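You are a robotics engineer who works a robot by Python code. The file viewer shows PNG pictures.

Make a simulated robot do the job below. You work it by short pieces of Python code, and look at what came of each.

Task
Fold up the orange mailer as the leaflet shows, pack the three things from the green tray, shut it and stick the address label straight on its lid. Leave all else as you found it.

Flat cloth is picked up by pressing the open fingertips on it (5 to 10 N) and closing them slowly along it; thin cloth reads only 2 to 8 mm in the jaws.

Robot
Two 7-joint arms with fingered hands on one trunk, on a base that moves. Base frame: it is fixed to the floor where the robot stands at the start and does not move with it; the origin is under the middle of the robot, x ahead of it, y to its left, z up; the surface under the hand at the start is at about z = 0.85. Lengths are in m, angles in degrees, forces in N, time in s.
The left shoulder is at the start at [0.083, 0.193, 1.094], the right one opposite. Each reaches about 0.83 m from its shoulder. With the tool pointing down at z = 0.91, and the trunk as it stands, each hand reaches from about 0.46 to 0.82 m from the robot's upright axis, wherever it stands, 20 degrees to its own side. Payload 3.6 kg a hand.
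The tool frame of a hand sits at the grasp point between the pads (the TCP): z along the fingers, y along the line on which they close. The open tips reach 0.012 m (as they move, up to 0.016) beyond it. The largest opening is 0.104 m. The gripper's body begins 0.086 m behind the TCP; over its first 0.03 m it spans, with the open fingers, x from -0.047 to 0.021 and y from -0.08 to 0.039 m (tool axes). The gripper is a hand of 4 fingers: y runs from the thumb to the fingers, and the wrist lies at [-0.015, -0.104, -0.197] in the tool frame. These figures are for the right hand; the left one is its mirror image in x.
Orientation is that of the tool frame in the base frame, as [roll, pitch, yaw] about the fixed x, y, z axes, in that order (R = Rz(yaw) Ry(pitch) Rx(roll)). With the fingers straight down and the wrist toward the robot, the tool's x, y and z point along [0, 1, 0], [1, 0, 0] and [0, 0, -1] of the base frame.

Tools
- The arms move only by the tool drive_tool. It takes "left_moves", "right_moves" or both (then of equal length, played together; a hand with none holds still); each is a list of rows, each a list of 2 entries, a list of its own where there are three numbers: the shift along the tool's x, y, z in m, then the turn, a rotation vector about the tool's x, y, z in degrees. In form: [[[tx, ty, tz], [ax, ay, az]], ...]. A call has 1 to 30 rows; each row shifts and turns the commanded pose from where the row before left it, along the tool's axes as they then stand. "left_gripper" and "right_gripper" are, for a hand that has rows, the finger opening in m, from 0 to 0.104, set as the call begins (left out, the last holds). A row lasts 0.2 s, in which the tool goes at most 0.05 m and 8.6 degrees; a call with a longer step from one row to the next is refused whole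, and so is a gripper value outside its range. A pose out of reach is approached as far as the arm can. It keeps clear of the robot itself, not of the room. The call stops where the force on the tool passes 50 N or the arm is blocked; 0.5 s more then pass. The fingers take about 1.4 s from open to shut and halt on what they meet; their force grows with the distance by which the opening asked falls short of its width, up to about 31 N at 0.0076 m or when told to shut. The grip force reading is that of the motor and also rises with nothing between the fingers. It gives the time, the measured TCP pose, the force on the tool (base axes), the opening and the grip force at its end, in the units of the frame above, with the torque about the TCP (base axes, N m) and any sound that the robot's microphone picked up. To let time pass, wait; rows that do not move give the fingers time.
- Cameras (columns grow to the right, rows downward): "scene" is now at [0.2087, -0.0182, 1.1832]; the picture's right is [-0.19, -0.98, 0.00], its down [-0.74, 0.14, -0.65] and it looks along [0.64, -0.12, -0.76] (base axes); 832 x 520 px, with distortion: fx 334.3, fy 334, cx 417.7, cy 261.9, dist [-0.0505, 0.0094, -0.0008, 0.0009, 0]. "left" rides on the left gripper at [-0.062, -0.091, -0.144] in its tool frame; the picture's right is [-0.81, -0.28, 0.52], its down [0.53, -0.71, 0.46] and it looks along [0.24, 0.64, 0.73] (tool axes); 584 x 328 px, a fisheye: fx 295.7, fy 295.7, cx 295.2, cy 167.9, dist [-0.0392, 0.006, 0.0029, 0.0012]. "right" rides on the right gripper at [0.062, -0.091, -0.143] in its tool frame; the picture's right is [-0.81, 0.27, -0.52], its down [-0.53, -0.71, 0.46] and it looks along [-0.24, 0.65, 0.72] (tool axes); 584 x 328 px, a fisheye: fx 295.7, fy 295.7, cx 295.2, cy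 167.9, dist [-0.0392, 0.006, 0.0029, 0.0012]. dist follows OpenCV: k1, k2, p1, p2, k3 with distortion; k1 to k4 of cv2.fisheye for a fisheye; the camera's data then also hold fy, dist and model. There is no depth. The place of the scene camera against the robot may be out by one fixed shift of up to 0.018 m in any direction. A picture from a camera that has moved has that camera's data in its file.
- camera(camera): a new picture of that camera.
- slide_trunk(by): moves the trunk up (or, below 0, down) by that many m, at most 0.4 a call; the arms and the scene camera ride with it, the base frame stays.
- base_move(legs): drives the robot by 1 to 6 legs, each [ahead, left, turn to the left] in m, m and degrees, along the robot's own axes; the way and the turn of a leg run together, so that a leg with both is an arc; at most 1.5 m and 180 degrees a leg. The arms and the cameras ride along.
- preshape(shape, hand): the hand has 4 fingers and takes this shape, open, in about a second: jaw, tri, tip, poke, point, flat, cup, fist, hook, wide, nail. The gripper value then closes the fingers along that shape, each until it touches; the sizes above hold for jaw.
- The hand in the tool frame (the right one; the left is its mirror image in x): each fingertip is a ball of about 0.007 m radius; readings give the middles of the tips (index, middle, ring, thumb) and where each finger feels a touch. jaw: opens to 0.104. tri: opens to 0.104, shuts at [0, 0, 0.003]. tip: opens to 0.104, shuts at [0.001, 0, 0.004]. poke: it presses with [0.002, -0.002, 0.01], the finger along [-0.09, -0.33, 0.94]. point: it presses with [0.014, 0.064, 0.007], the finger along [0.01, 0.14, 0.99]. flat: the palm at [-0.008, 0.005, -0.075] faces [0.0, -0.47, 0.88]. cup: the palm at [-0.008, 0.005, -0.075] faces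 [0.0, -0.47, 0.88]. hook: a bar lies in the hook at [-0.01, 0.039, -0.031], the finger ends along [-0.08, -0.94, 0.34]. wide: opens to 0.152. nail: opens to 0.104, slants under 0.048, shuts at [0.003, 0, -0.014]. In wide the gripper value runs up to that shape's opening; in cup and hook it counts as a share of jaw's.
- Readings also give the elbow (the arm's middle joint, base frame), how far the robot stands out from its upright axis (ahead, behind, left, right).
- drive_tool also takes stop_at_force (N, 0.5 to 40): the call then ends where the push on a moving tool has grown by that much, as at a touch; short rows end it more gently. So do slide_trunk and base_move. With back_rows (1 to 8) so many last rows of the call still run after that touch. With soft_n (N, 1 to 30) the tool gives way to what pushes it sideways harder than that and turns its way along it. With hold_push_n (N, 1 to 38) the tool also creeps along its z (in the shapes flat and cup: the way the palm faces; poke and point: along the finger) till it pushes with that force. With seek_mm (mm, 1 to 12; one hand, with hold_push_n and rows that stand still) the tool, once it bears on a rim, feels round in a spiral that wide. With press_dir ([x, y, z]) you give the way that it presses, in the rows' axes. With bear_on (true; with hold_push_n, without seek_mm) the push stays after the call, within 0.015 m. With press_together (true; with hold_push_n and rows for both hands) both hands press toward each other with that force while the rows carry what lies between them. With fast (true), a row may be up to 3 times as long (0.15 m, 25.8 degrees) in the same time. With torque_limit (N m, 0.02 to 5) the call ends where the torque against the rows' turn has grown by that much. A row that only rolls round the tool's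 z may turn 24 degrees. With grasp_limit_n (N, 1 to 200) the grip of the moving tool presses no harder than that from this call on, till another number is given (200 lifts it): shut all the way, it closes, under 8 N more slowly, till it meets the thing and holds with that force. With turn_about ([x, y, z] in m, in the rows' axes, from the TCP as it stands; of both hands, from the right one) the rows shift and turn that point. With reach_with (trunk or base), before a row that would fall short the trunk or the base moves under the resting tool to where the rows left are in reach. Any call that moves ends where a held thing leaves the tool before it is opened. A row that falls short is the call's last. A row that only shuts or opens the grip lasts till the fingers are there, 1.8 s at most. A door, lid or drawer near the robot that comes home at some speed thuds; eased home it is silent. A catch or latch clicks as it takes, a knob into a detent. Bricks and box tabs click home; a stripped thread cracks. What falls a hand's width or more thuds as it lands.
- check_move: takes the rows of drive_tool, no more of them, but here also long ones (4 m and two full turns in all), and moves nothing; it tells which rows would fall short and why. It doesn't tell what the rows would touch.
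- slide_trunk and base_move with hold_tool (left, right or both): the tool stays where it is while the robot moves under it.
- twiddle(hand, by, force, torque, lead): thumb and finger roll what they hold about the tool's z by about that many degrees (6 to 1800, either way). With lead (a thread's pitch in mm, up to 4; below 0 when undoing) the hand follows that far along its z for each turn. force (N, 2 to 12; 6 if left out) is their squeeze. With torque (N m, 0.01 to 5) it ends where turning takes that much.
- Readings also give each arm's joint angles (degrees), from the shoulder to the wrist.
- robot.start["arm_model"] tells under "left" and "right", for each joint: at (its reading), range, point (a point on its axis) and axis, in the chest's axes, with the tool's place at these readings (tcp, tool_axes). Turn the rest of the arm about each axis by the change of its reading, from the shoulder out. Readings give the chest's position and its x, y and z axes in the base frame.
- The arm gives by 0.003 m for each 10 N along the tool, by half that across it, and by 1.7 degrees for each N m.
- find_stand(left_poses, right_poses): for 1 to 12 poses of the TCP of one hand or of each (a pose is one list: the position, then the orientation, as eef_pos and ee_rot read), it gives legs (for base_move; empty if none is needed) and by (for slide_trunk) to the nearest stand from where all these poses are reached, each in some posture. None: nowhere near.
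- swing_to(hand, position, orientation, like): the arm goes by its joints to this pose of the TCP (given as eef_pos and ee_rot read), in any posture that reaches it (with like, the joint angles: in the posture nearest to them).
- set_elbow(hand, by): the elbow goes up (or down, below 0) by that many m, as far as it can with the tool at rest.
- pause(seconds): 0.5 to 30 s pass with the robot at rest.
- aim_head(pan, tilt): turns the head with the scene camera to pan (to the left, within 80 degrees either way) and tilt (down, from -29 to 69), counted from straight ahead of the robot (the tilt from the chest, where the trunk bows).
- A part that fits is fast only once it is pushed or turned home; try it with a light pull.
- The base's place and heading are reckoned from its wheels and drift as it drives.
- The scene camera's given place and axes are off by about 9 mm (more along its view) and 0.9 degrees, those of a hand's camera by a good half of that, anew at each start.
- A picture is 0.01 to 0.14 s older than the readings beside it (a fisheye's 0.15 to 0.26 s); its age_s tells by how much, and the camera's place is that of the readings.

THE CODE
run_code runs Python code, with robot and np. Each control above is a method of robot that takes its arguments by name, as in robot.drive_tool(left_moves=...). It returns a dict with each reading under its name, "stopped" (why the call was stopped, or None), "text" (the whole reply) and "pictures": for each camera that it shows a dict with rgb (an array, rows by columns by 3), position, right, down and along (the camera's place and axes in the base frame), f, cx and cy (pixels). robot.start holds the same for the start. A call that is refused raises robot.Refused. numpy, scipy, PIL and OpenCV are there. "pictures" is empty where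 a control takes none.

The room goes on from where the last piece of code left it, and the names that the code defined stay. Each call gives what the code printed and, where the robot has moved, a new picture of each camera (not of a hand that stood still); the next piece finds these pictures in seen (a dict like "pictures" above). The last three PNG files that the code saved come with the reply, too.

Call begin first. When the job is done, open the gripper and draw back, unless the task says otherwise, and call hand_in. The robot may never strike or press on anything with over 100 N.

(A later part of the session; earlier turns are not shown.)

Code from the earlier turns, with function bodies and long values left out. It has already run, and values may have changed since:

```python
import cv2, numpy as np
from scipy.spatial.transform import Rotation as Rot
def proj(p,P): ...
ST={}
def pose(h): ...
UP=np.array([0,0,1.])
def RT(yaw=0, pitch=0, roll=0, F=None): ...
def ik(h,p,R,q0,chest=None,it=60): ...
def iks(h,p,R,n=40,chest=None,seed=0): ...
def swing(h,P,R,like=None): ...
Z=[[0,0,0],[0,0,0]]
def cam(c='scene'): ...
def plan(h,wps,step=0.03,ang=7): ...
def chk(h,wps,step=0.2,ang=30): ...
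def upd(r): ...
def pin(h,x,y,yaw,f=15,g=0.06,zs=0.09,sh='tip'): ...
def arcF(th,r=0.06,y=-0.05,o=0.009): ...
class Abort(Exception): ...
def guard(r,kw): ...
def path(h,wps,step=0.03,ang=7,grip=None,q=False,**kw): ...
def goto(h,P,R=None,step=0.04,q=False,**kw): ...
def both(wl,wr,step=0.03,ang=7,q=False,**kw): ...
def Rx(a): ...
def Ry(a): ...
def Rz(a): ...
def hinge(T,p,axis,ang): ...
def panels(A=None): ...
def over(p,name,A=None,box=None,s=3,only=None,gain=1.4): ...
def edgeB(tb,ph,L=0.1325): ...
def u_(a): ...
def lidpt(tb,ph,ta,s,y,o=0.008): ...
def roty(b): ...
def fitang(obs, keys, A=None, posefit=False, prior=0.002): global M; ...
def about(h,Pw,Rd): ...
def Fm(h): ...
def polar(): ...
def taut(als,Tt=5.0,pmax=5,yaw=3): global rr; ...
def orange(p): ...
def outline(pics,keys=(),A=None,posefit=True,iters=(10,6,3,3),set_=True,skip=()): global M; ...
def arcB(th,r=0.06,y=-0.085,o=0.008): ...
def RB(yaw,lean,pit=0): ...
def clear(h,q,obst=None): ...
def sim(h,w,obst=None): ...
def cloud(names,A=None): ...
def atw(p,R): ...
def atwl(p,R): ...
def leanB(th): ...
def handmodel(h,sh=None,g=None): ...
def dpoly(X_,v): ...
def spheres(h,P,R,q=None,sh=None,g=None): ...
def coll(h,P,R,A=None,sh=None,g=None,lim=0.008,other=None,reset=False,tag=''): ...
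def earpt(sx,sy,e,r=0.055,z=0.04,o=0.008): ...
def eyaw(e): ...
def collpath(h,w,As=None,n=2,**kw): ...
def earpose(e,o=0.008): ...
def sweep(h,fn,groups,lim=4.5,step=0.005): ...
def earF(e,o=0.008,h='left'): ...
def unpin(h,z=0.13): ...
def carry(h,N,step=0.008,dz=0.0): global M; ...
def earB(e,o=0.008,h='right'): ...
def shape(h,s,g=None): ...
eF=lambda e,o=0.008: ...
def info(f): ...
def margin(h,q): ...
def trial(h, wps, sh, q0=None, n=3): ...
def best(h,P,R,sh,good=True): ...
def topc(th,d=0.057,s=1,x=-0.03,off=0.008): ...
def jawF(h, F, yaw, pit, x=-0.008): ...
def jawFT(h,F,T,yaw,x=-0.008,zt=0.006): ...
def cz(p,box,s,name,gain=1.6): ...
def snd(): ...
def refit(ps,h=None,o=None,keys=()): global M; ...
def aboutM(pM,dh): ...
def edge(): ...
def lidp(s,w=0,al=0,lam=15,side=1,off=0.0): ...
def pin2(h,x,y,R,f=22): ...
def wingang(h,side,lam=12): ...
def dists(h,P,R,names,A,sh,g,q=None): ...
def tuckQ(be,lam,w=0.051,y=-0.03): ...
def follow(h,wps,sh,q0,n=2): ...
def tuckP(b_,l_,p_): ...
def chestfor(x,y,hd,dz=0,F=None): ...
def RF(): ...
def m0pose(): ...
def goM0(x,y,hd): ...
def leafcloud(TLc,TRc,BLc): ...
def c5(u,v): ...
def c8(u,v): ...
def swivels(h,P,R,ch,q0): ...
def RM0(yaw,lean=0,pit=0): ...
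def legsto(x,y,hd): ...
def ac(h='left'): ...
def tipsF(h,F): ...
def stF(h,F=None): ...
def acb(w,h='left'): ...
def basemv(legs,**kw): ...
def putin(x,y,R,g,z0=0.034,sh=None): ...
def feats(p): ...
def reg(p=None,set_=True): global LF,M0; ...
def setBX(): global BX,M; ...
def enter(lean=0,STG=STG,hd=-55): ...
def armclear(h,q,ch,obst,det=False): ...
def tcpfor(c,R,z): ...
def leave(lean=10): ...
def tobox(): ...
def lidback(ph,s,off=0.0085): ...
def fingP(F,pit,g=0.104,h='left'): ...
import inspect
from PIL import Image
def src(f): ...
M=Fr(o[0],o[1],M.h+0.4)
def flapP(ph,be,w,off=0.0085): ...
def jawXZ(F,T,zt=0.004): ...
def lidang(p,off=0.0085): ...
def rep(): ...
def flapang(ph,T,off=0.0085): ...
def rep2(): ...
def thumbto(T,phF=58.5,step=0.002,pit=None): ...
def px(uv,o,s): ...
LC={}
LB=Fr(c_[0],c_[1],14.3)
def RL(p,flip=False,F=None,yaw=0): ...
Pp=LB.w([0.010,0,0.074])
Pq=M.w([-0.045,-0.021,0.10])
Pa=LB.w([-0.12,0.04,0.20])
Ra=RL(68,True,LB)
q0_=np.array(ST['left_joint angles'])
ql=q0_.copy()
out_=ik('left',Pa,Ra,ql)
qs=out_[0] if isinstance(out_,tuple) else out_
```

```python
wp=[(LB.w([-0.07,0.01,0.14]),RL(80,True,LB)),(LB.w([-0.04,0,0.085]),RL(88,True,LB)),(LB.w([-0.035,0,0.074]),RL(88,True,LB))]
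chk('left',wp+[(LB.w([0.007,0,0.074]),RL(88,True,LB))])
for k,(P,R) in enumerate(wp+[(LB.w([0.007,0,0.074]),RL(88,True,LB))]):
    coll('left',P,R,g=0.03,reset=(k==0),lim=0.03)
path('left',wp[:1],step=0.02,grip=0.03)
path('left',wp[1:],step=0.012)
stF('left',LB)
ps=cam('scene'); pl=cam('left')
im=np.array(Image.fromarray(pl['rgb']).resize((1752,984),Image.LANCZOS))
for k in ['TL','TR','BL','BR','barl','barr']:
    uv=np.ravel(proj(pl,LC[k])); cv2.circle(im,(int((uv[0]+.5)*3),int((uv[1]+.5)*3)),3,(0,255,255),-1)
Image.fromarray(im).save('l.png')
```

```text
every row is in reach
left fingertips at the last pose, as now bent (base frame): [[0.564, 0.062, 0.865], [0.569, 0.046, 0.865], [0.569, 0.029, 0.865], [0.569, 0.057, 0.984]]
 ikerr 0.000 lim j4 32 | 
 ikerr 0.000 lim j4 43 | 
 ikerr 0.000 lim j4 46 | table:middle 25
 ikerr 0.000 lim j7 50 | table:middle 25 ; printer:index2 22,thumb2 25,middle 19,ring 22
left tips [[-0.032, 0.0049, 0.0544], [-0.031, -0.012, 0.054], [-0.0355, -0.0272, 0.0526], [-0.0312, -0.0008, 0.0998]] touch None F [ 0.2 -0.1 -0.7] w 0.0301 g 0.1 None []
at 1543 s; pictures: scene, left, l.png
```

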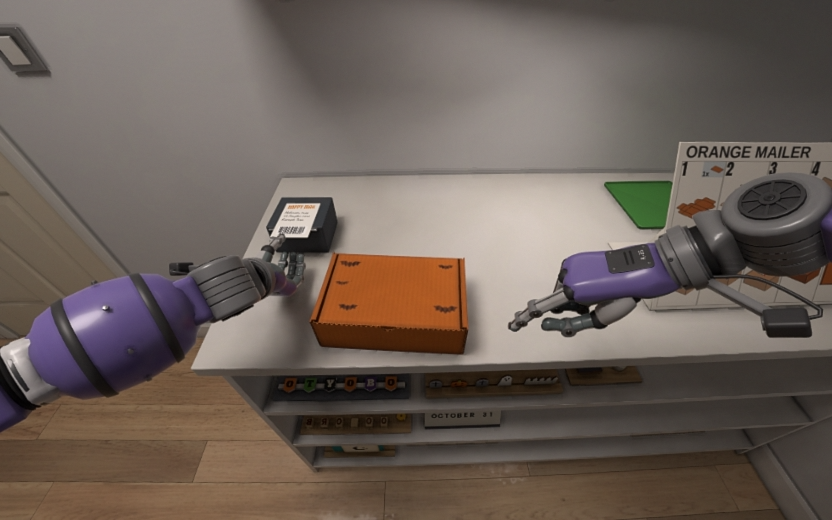

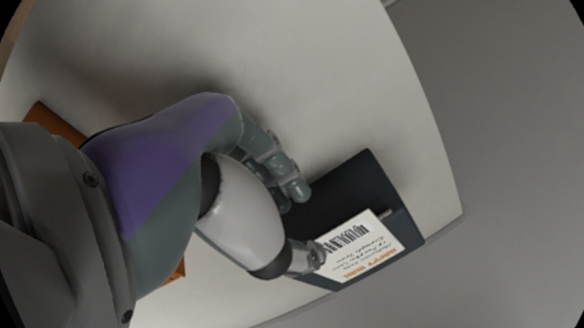

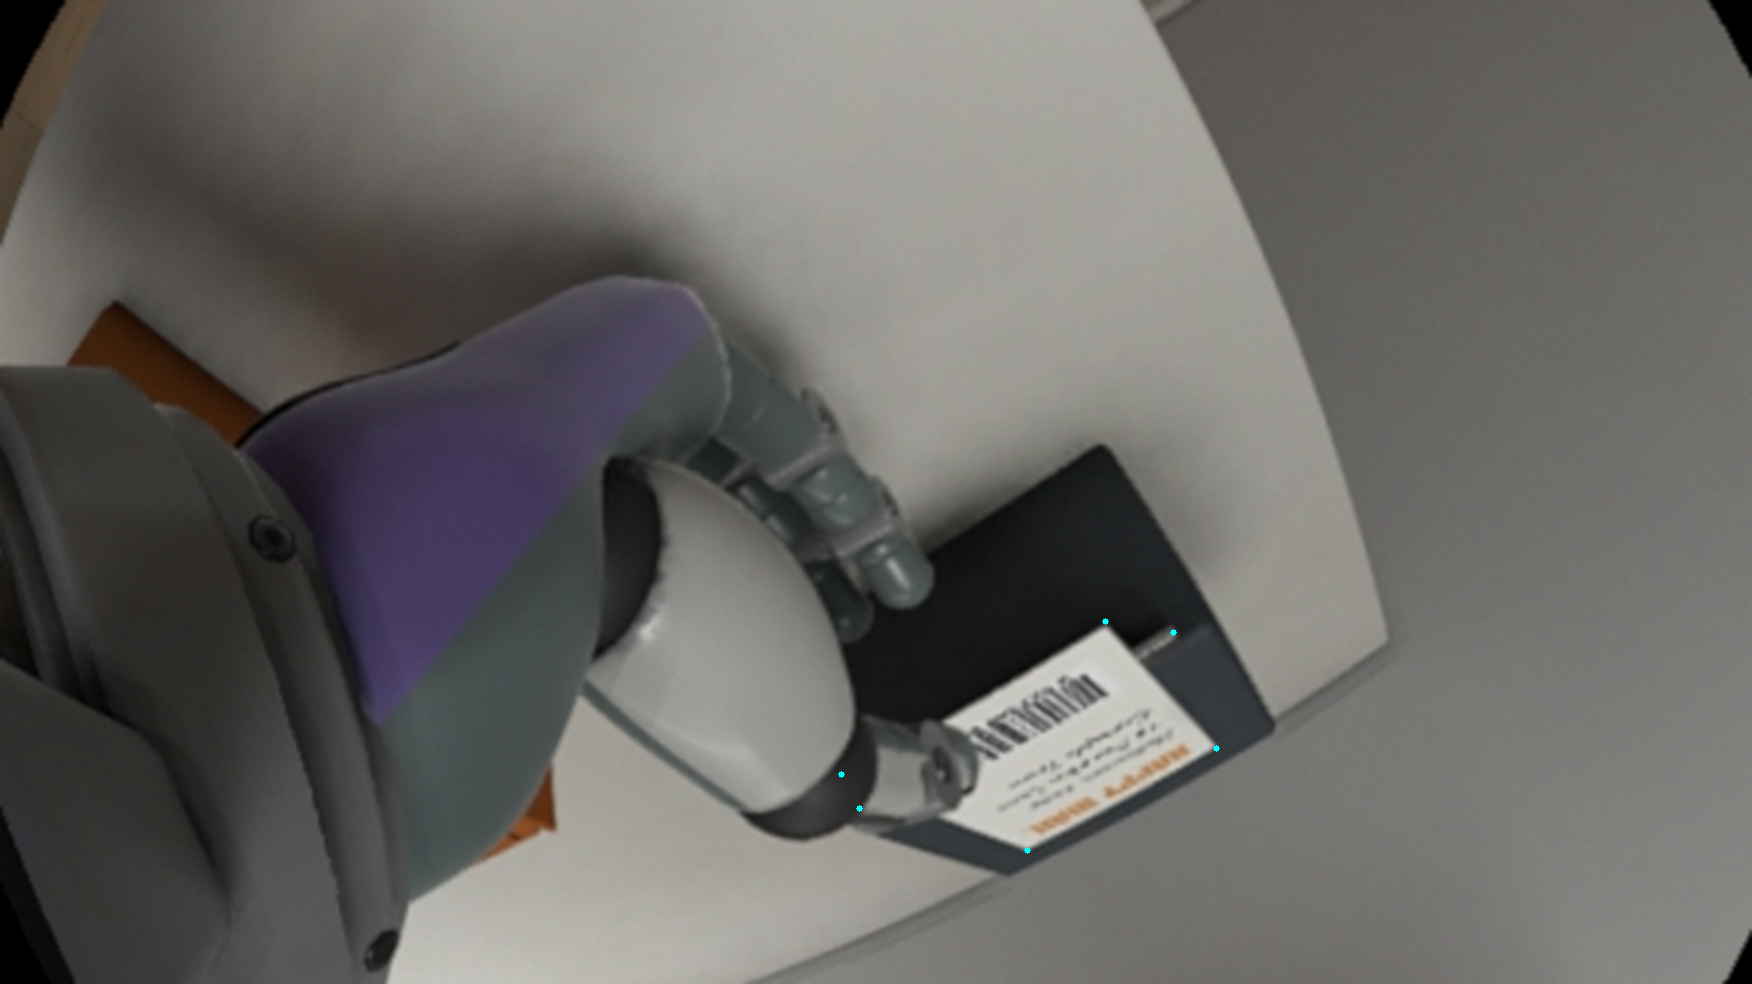

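```python
Rg=RL(88,True,LB); Pg=LB.w([0.007,0,0.0735])
print(LB.l(pose('left')[0]))
upd(robot.drive_tool(left_moves=plan('left',[(LB.w([-0.015,0,0.0735]),Rg)],0.005,3)+[Z],left_gripper=0.02))
stF('left',LB)
upd(robot.drive_tool(left_moves=plan('left',[(Pg,Rg)],0.003,3)+[Z],stop_at_force=2.5))
print(ST['stopped']); stF('left',LB); print(LB.l(pose('left')[0]))
pl=cam('left'); cz(pl,(230,140,440,328),6,'b.png',1.3)
ps=cam('scene'); cz(ps,(240,185,350,290),10,'a.png',1.1)
```

```text
[-0.0346 -0.0007  0.0764]
left tips [[-0.0109, 0.006, 0.0565], [-0.0101, -0.0105, 0.0566], [-0.0152, -0.0267, 0.0556], [-0.011, 0.0001, 0.0913]] touch None F [-0.   0.3  0.5] w 0.0192 g 0.0 None []
None
left tips [[0.0103, 0.0066, 0.054], [0.0111, -0.0099, 0.0543], [0.006, -0.0261, 0.0534], [0.0101, 0.001, 0.0889]] touch None F [-0.3 -0.1 -1.4] w 0.0197 g 0.0 None []
[0.0071 0.0009 0.0711]
at 1547 s; pictures: scene, left, b.png, a.png
```

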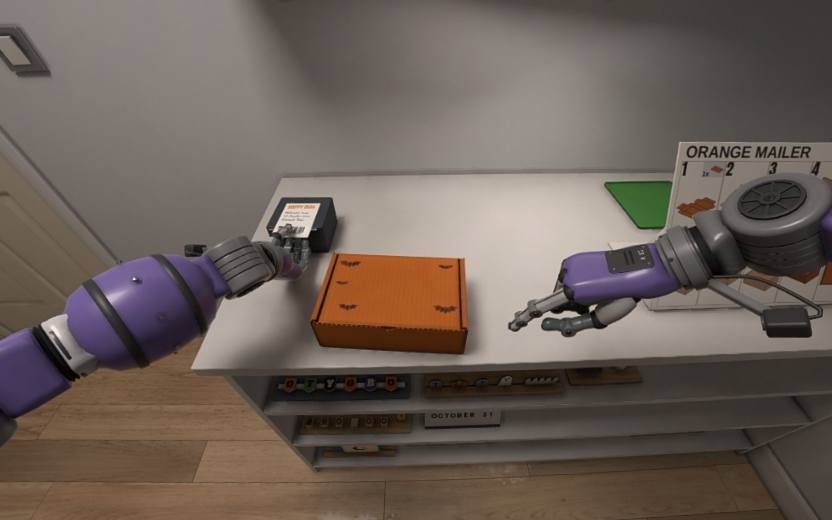

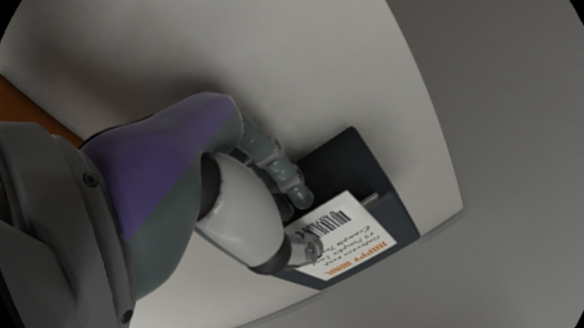

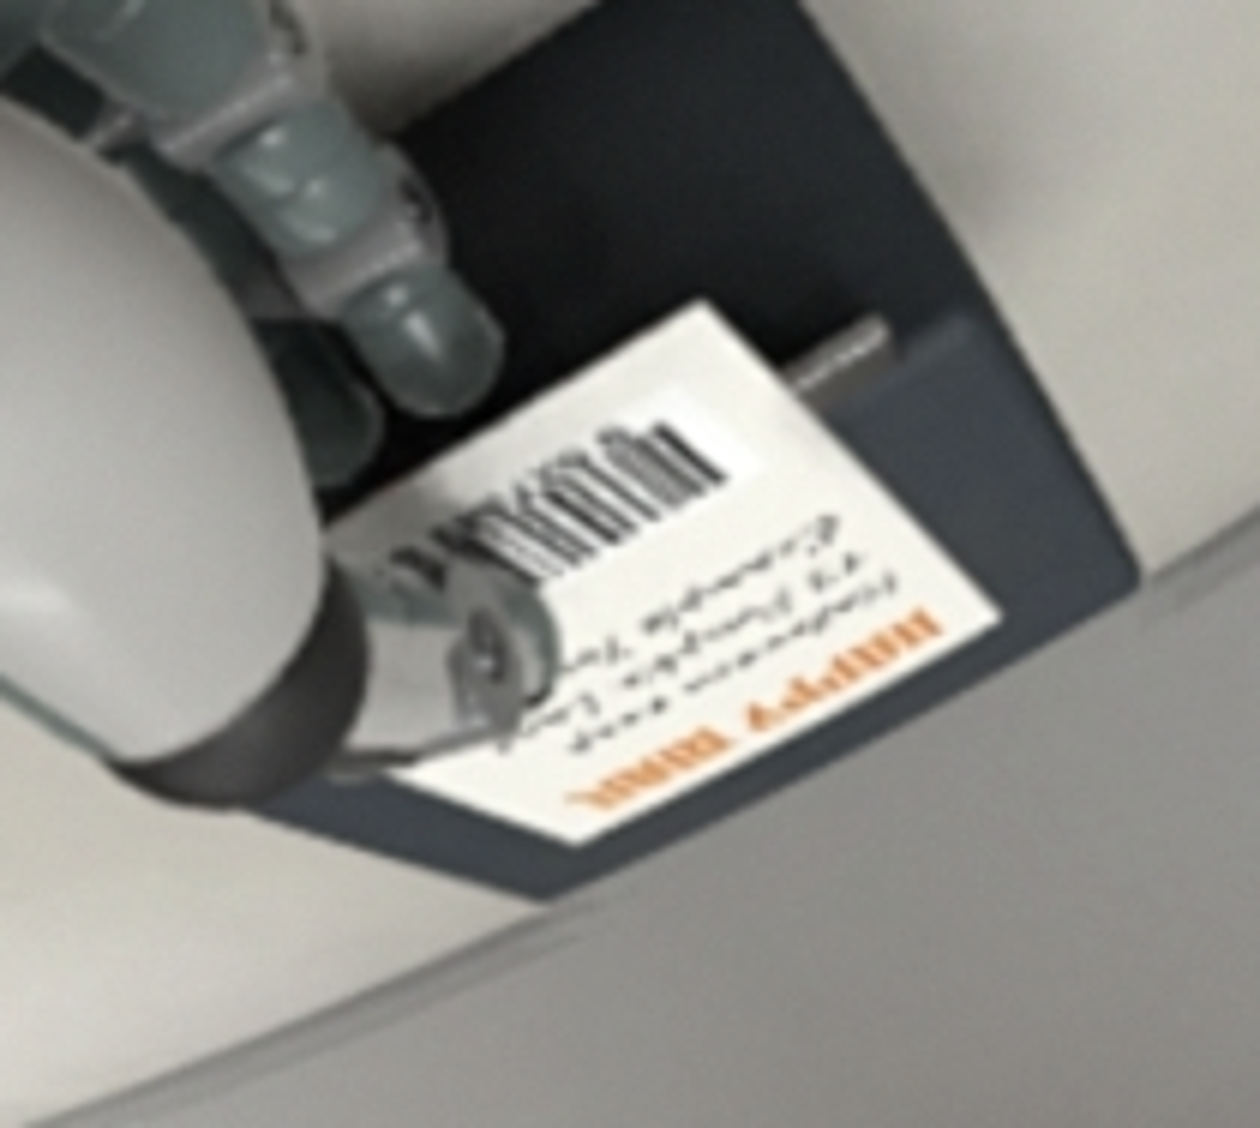

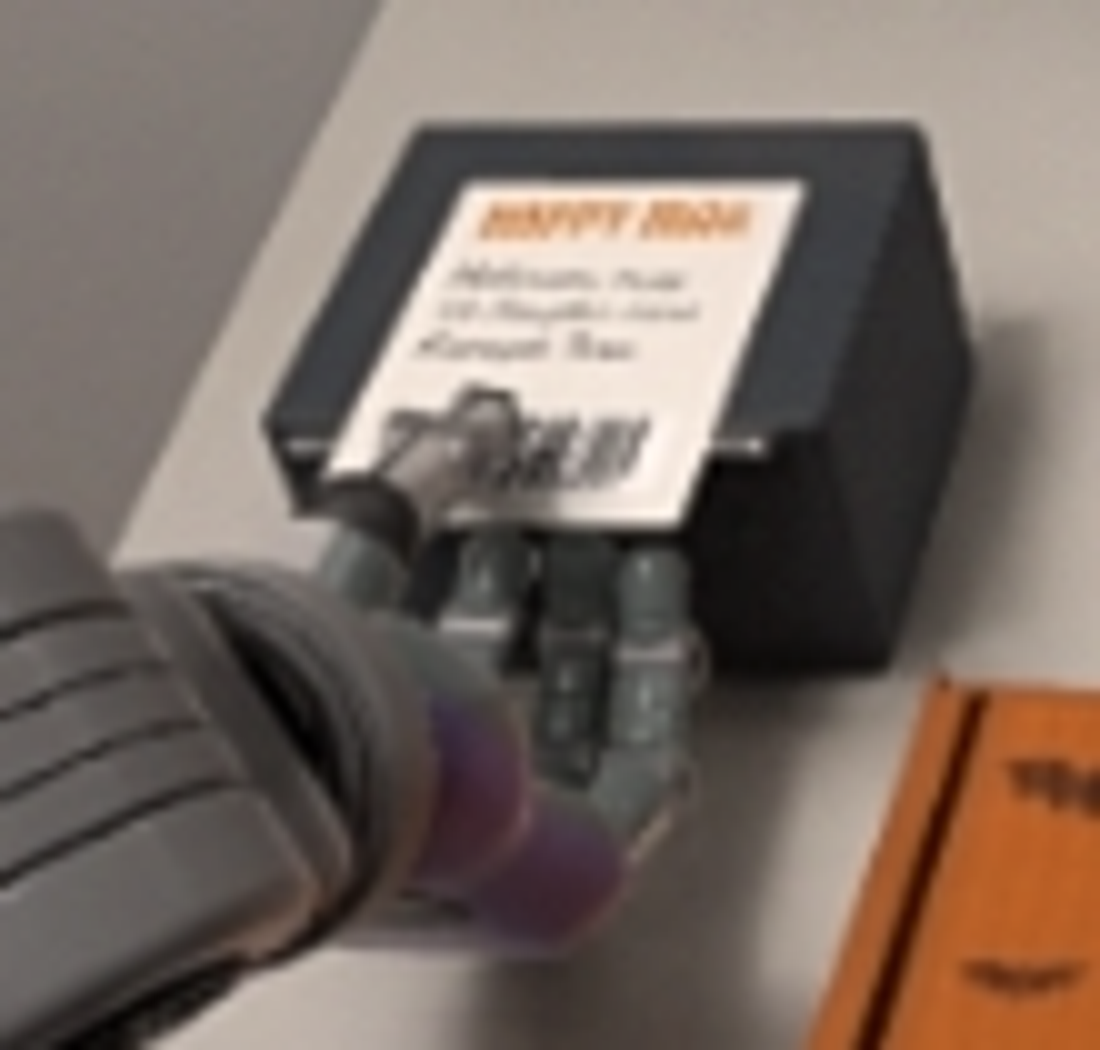

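```python
def nudge(h,dw,n=1,**kw):
    P,R=pose(h); d=R.inv().apply(dw)/n
    upd(robot.drive_tool(**{h+'_moves':[[[float(v) for v in d],[0,0,0]]]*n+[Z]},**kw))
upd(robot.pause(seconds=0.5)); print(LB.l(pose('left')[0]))
for k in range(2):
    e_=LB.w([0.0075,0,0.0735])-pose('left')[0]
    if np.linalg.norm(e_)<0.0006: break
    nudge('left',e_); print(LB.l(pose('left')[0]))
upd(robot.drive_tool(left_moves=[Z]*6,left_gripper=0.0,grasp_limit_n=7))
stF('left',LB); print(ST['stopped'],ST['left_touch'],np.array(ST['left_fingertips']))
pl=cam('left'); cz(pl,(230,140,440,328),6,'b.png',1.3)
ps=cam('scene'); cz(ps,(240,185,350,290),10,'a.png',1.1)
```

```text
[0.0071 0.0009 0.0711]
[0.007  0.0008 0.0755]
[ 0.0064 -0.0005  0.073 ]
left tips [[0.0099, 0.0057, 0.0705], [0.0106, -0.012, 0.0703], [0.0056, -0.0273, 0.0697], [0.0094, 0.0001, 0.0801]] touch [[0.0102, 0.0056, 0.075], [0.0095, -0.0125, 0.0755], [0.0063, -0.0273, 0.075], [0.0103, -0.001, 0.0759]] F [ 0.2 -0.2  0.5] w 0.0001 g 7.0 None []
None [[-0.0061, -0.0019, 0.0036], [0.012, -0.0022, 0.003], [0.0268, -0.0016, -0.0002], [0.0005, -0.0027, 0.0037]] [[-0.0062  0.0027  0.0035]
 [ 0.0115  0.0029  0.0042]
 [ 0.0268  0.0038 -0.0007]
 [-0.0006 -0.0069  0.0027]]
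at 1550 s; pictures: scene, left, b.png, a.png
```

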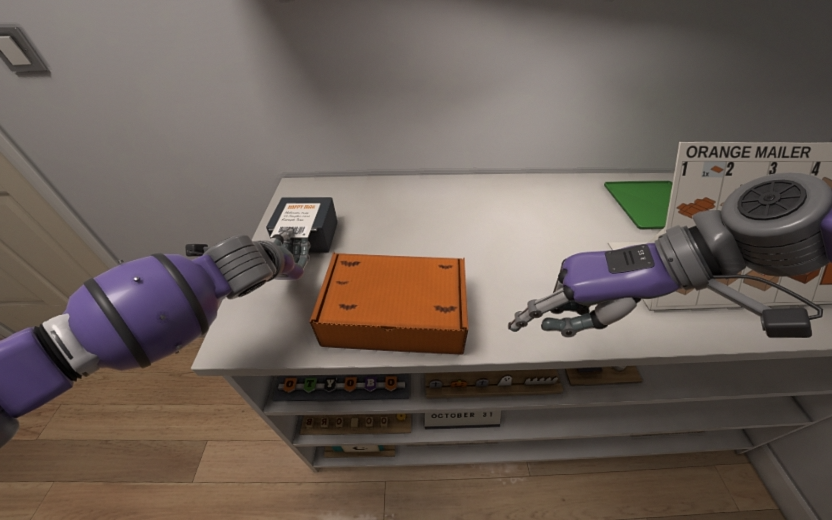

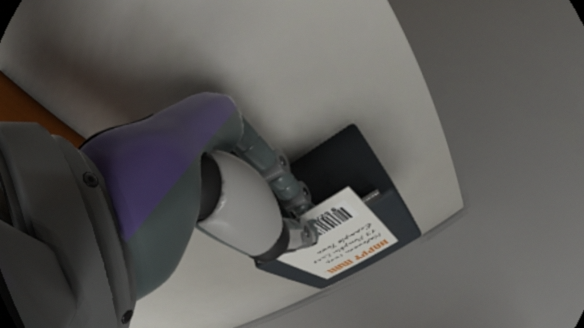

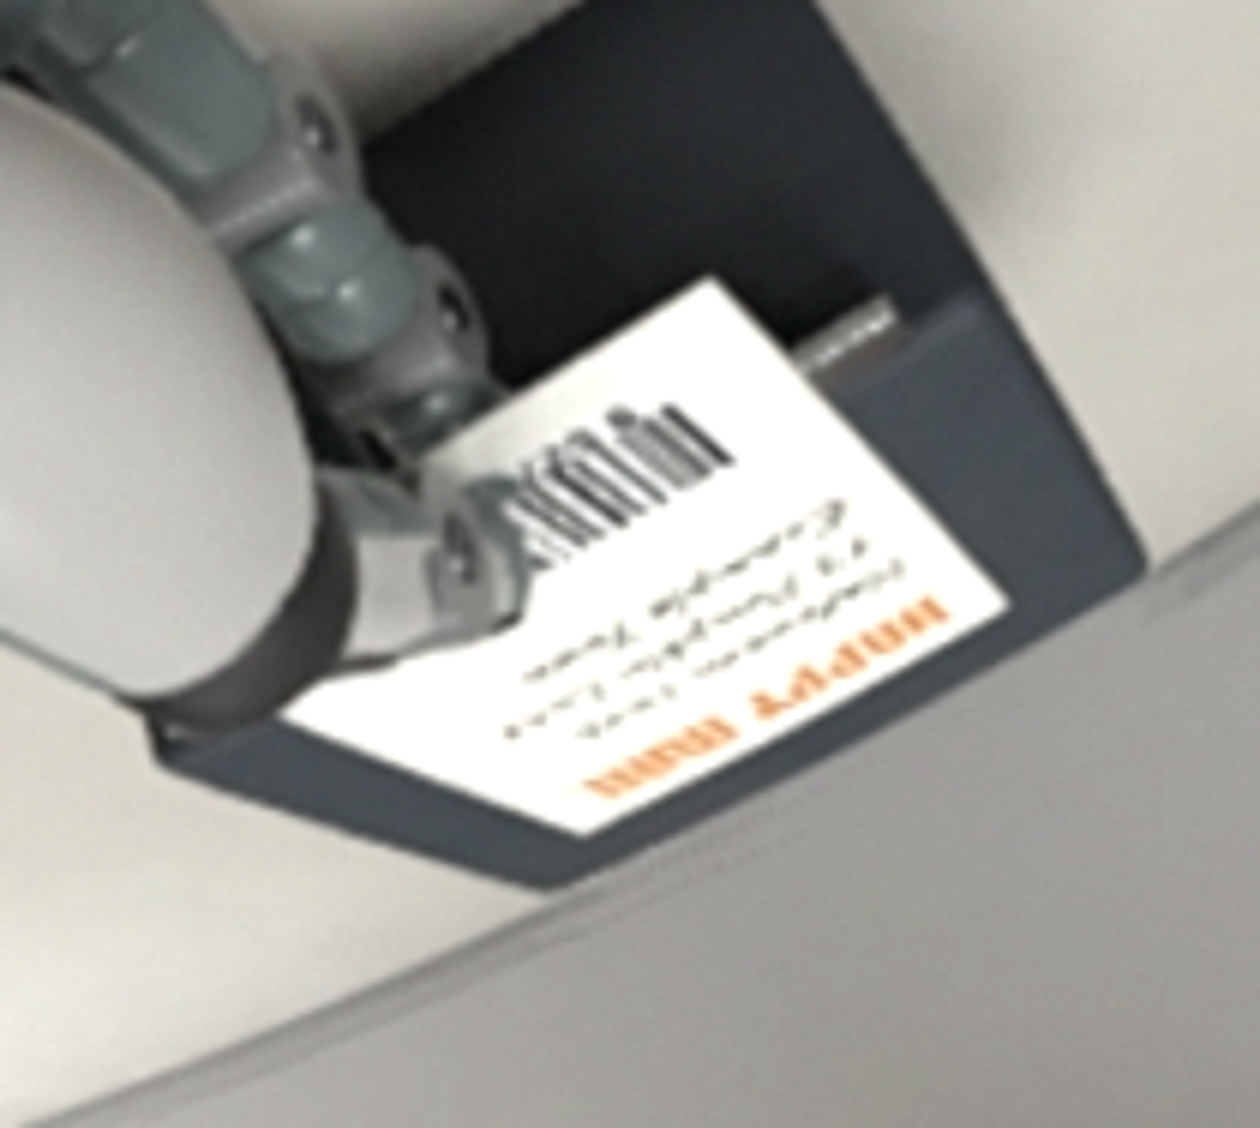

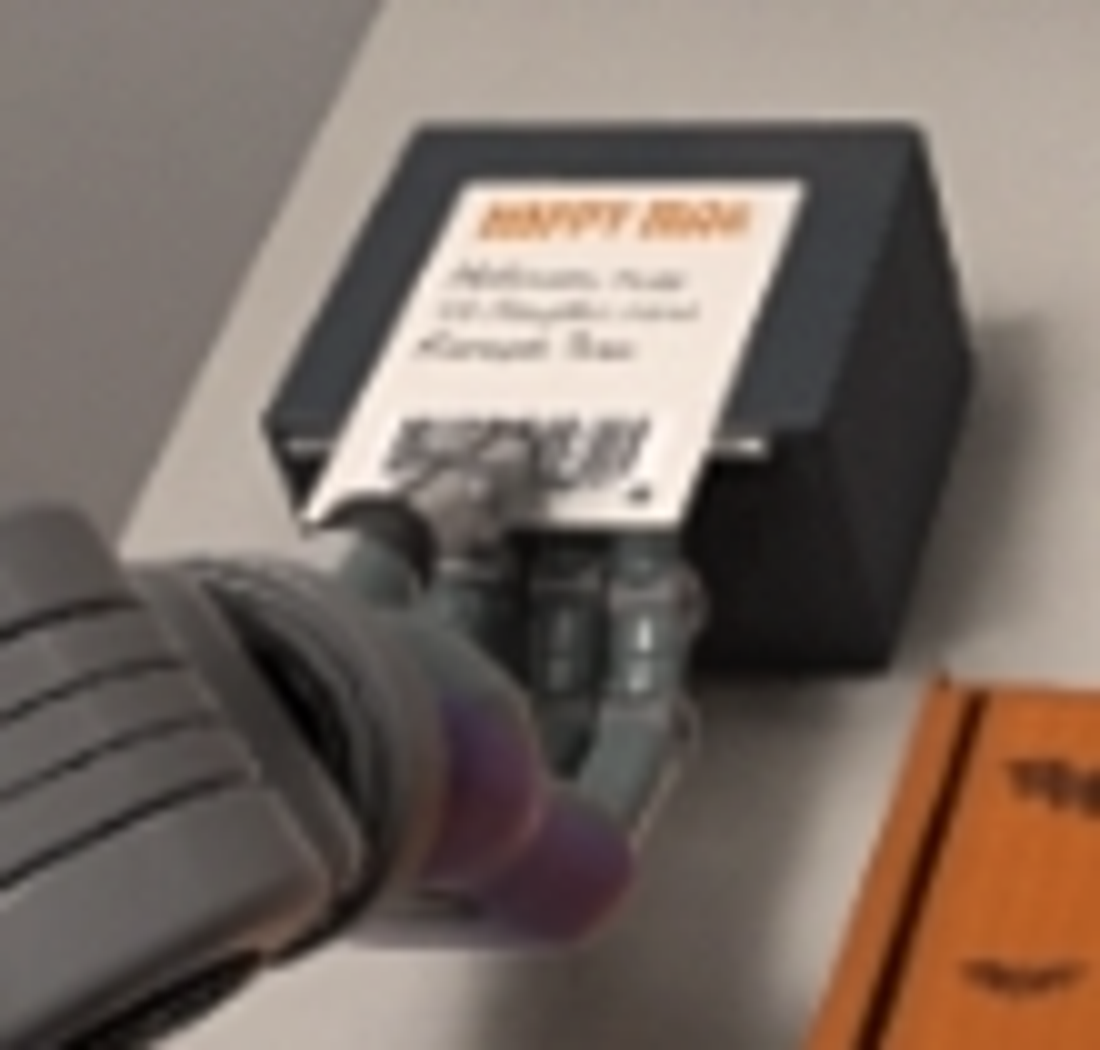

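```python
for k in range(3):
    nudge('left',LB.v([-0.0005,0,0.002]),n=2,stop_at_force=5); stF('left',LB); print(ST['stopped'],LB.l(pose('left')[0]))
    if ST['stopped']: break
pl=cam('left'); cz(pl,(230,140,440,328),6,'b.png',1.1)
ps=cam('scene'); cz(ps,(240,185,350,290),10,'a.png',1.1)
```

```text
left tips [[0.0106, 0.0053, 0.0708], [0.0093, -0.0115, 0.0719], [0.0064, -0.0282, 0.0718], [0.0095, -0.0001, 0.0817]] touch [[0.0111, 0.0053, 0.0759], [0.0095, -0.0113, 0.0773], [0.0066, -0.0275, 0.0781], [0.0091, -0.0004, 0.0767]] F [-0.8  0.9  0.3] w 0.0001 g 7.2 None []
None [ 0.0065 -0.0007  0.0749]
left tips [[0.0099, 0.0045, 0.0729], [0.0086, -0.0123, 0.074], [0.0046, -0.0287, 0.0752], [0.0088, -0.0008, 0.0838]] touch [[0.0103, 0.0047, 0.0783], [0.0092, -0.0126, 0.0786], [0.0052, -0.0274, 0.0814], [0.0091, -0.0011, 0.0784]] F [-0.3  0.2 -0.2] w 0.0001 g 7.2 None []
None [ 0.0058 -0.0015  0.077 ]
left tips [[0.0088, 0.0057, 0.0734], [0.0074, -0.0111, 0.0745], [0.0034, -0.0274, 0.0757], [0.0076, 0.0004, 0.0843]] touch [[0.0084, 0.0063, 0.0787], [0.0076, -0.0103, 0.0814], [0.003, -0.0267, 0.0822], [0.0074, -0.0004, 0.0792]] F [-0.3 -0.1  0.2] w 0.0001 g 6.8 None []
None [ 0.0047 -0.0002  0.0775]
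at 1553 s; pictures: scene, left, b.png, a.png
```

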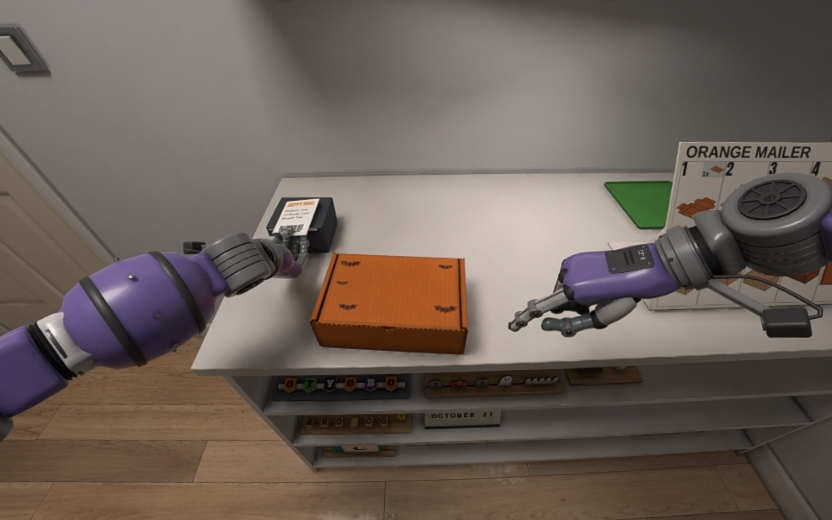

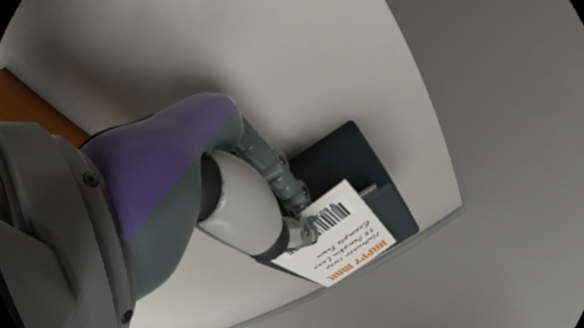

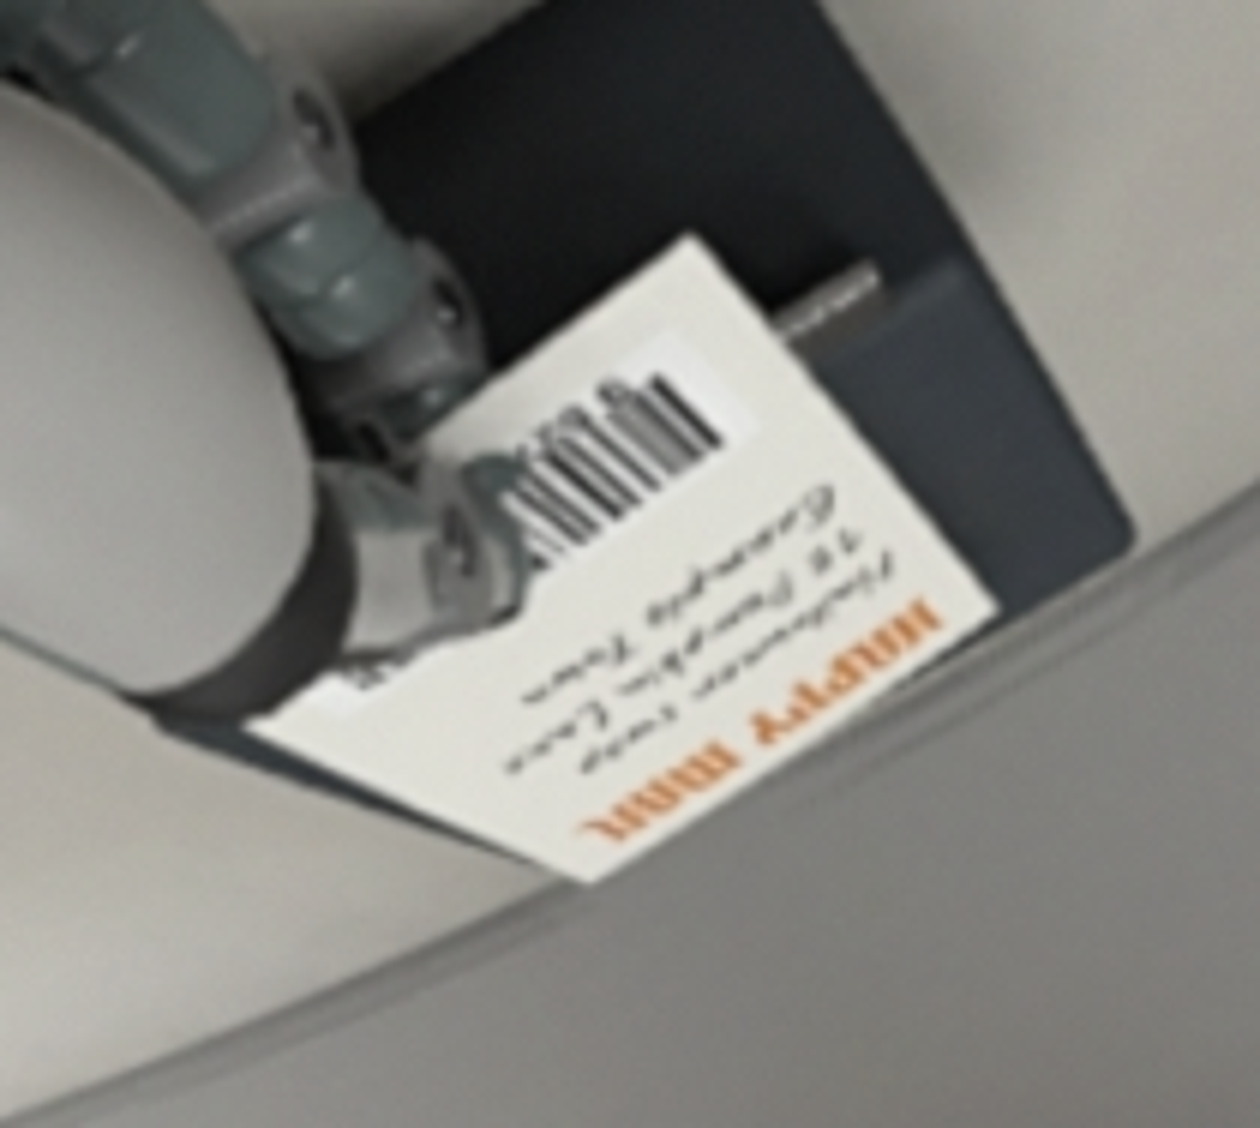

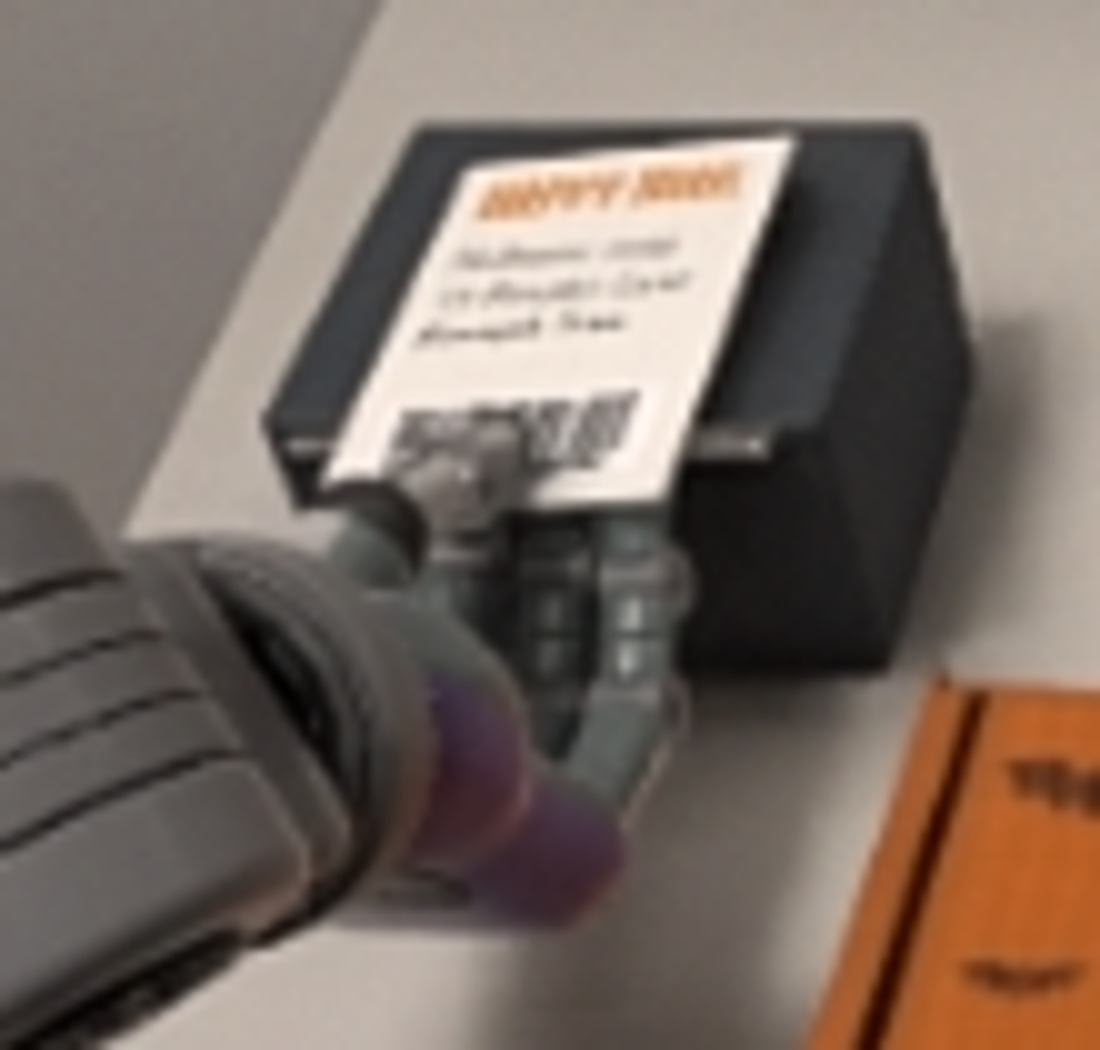

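```python
P,R=pose('left')
path('left',[(P+UP*0.02,R)],step=0.005)
path('left',[(P+UP*0.06+LB.v([-0.04,0,0]),R)],step=0.012)
upd(robot.pause(seconds=0.6))
stF('left',LB)
pl=cam('left'); cz(pl,(230,140,440,328),6,'b.png',1.1)
ps=cam('scene'); cz(ps,(210,175,320,280),10,'a.png',1.1)
```

```text
left tips [[-0.0318, 0.0059, 0.1327], [-0.0332, -0.0109, 0.1338], [-0.0365, -0.0275, 0.134], [-0.033, 0.0005, 0.1436]] touch [[-0.0323, 0.0061, 0.1378], [-0.0327, -0.0104, 0.1397], None, [-0.0324, 0.0005, 0.1383]] F [-0.2 -0.   0.1] w 0.0001 g 6.4 None []
at 1556 s; pictures: scene, left, b.png, a.png
```

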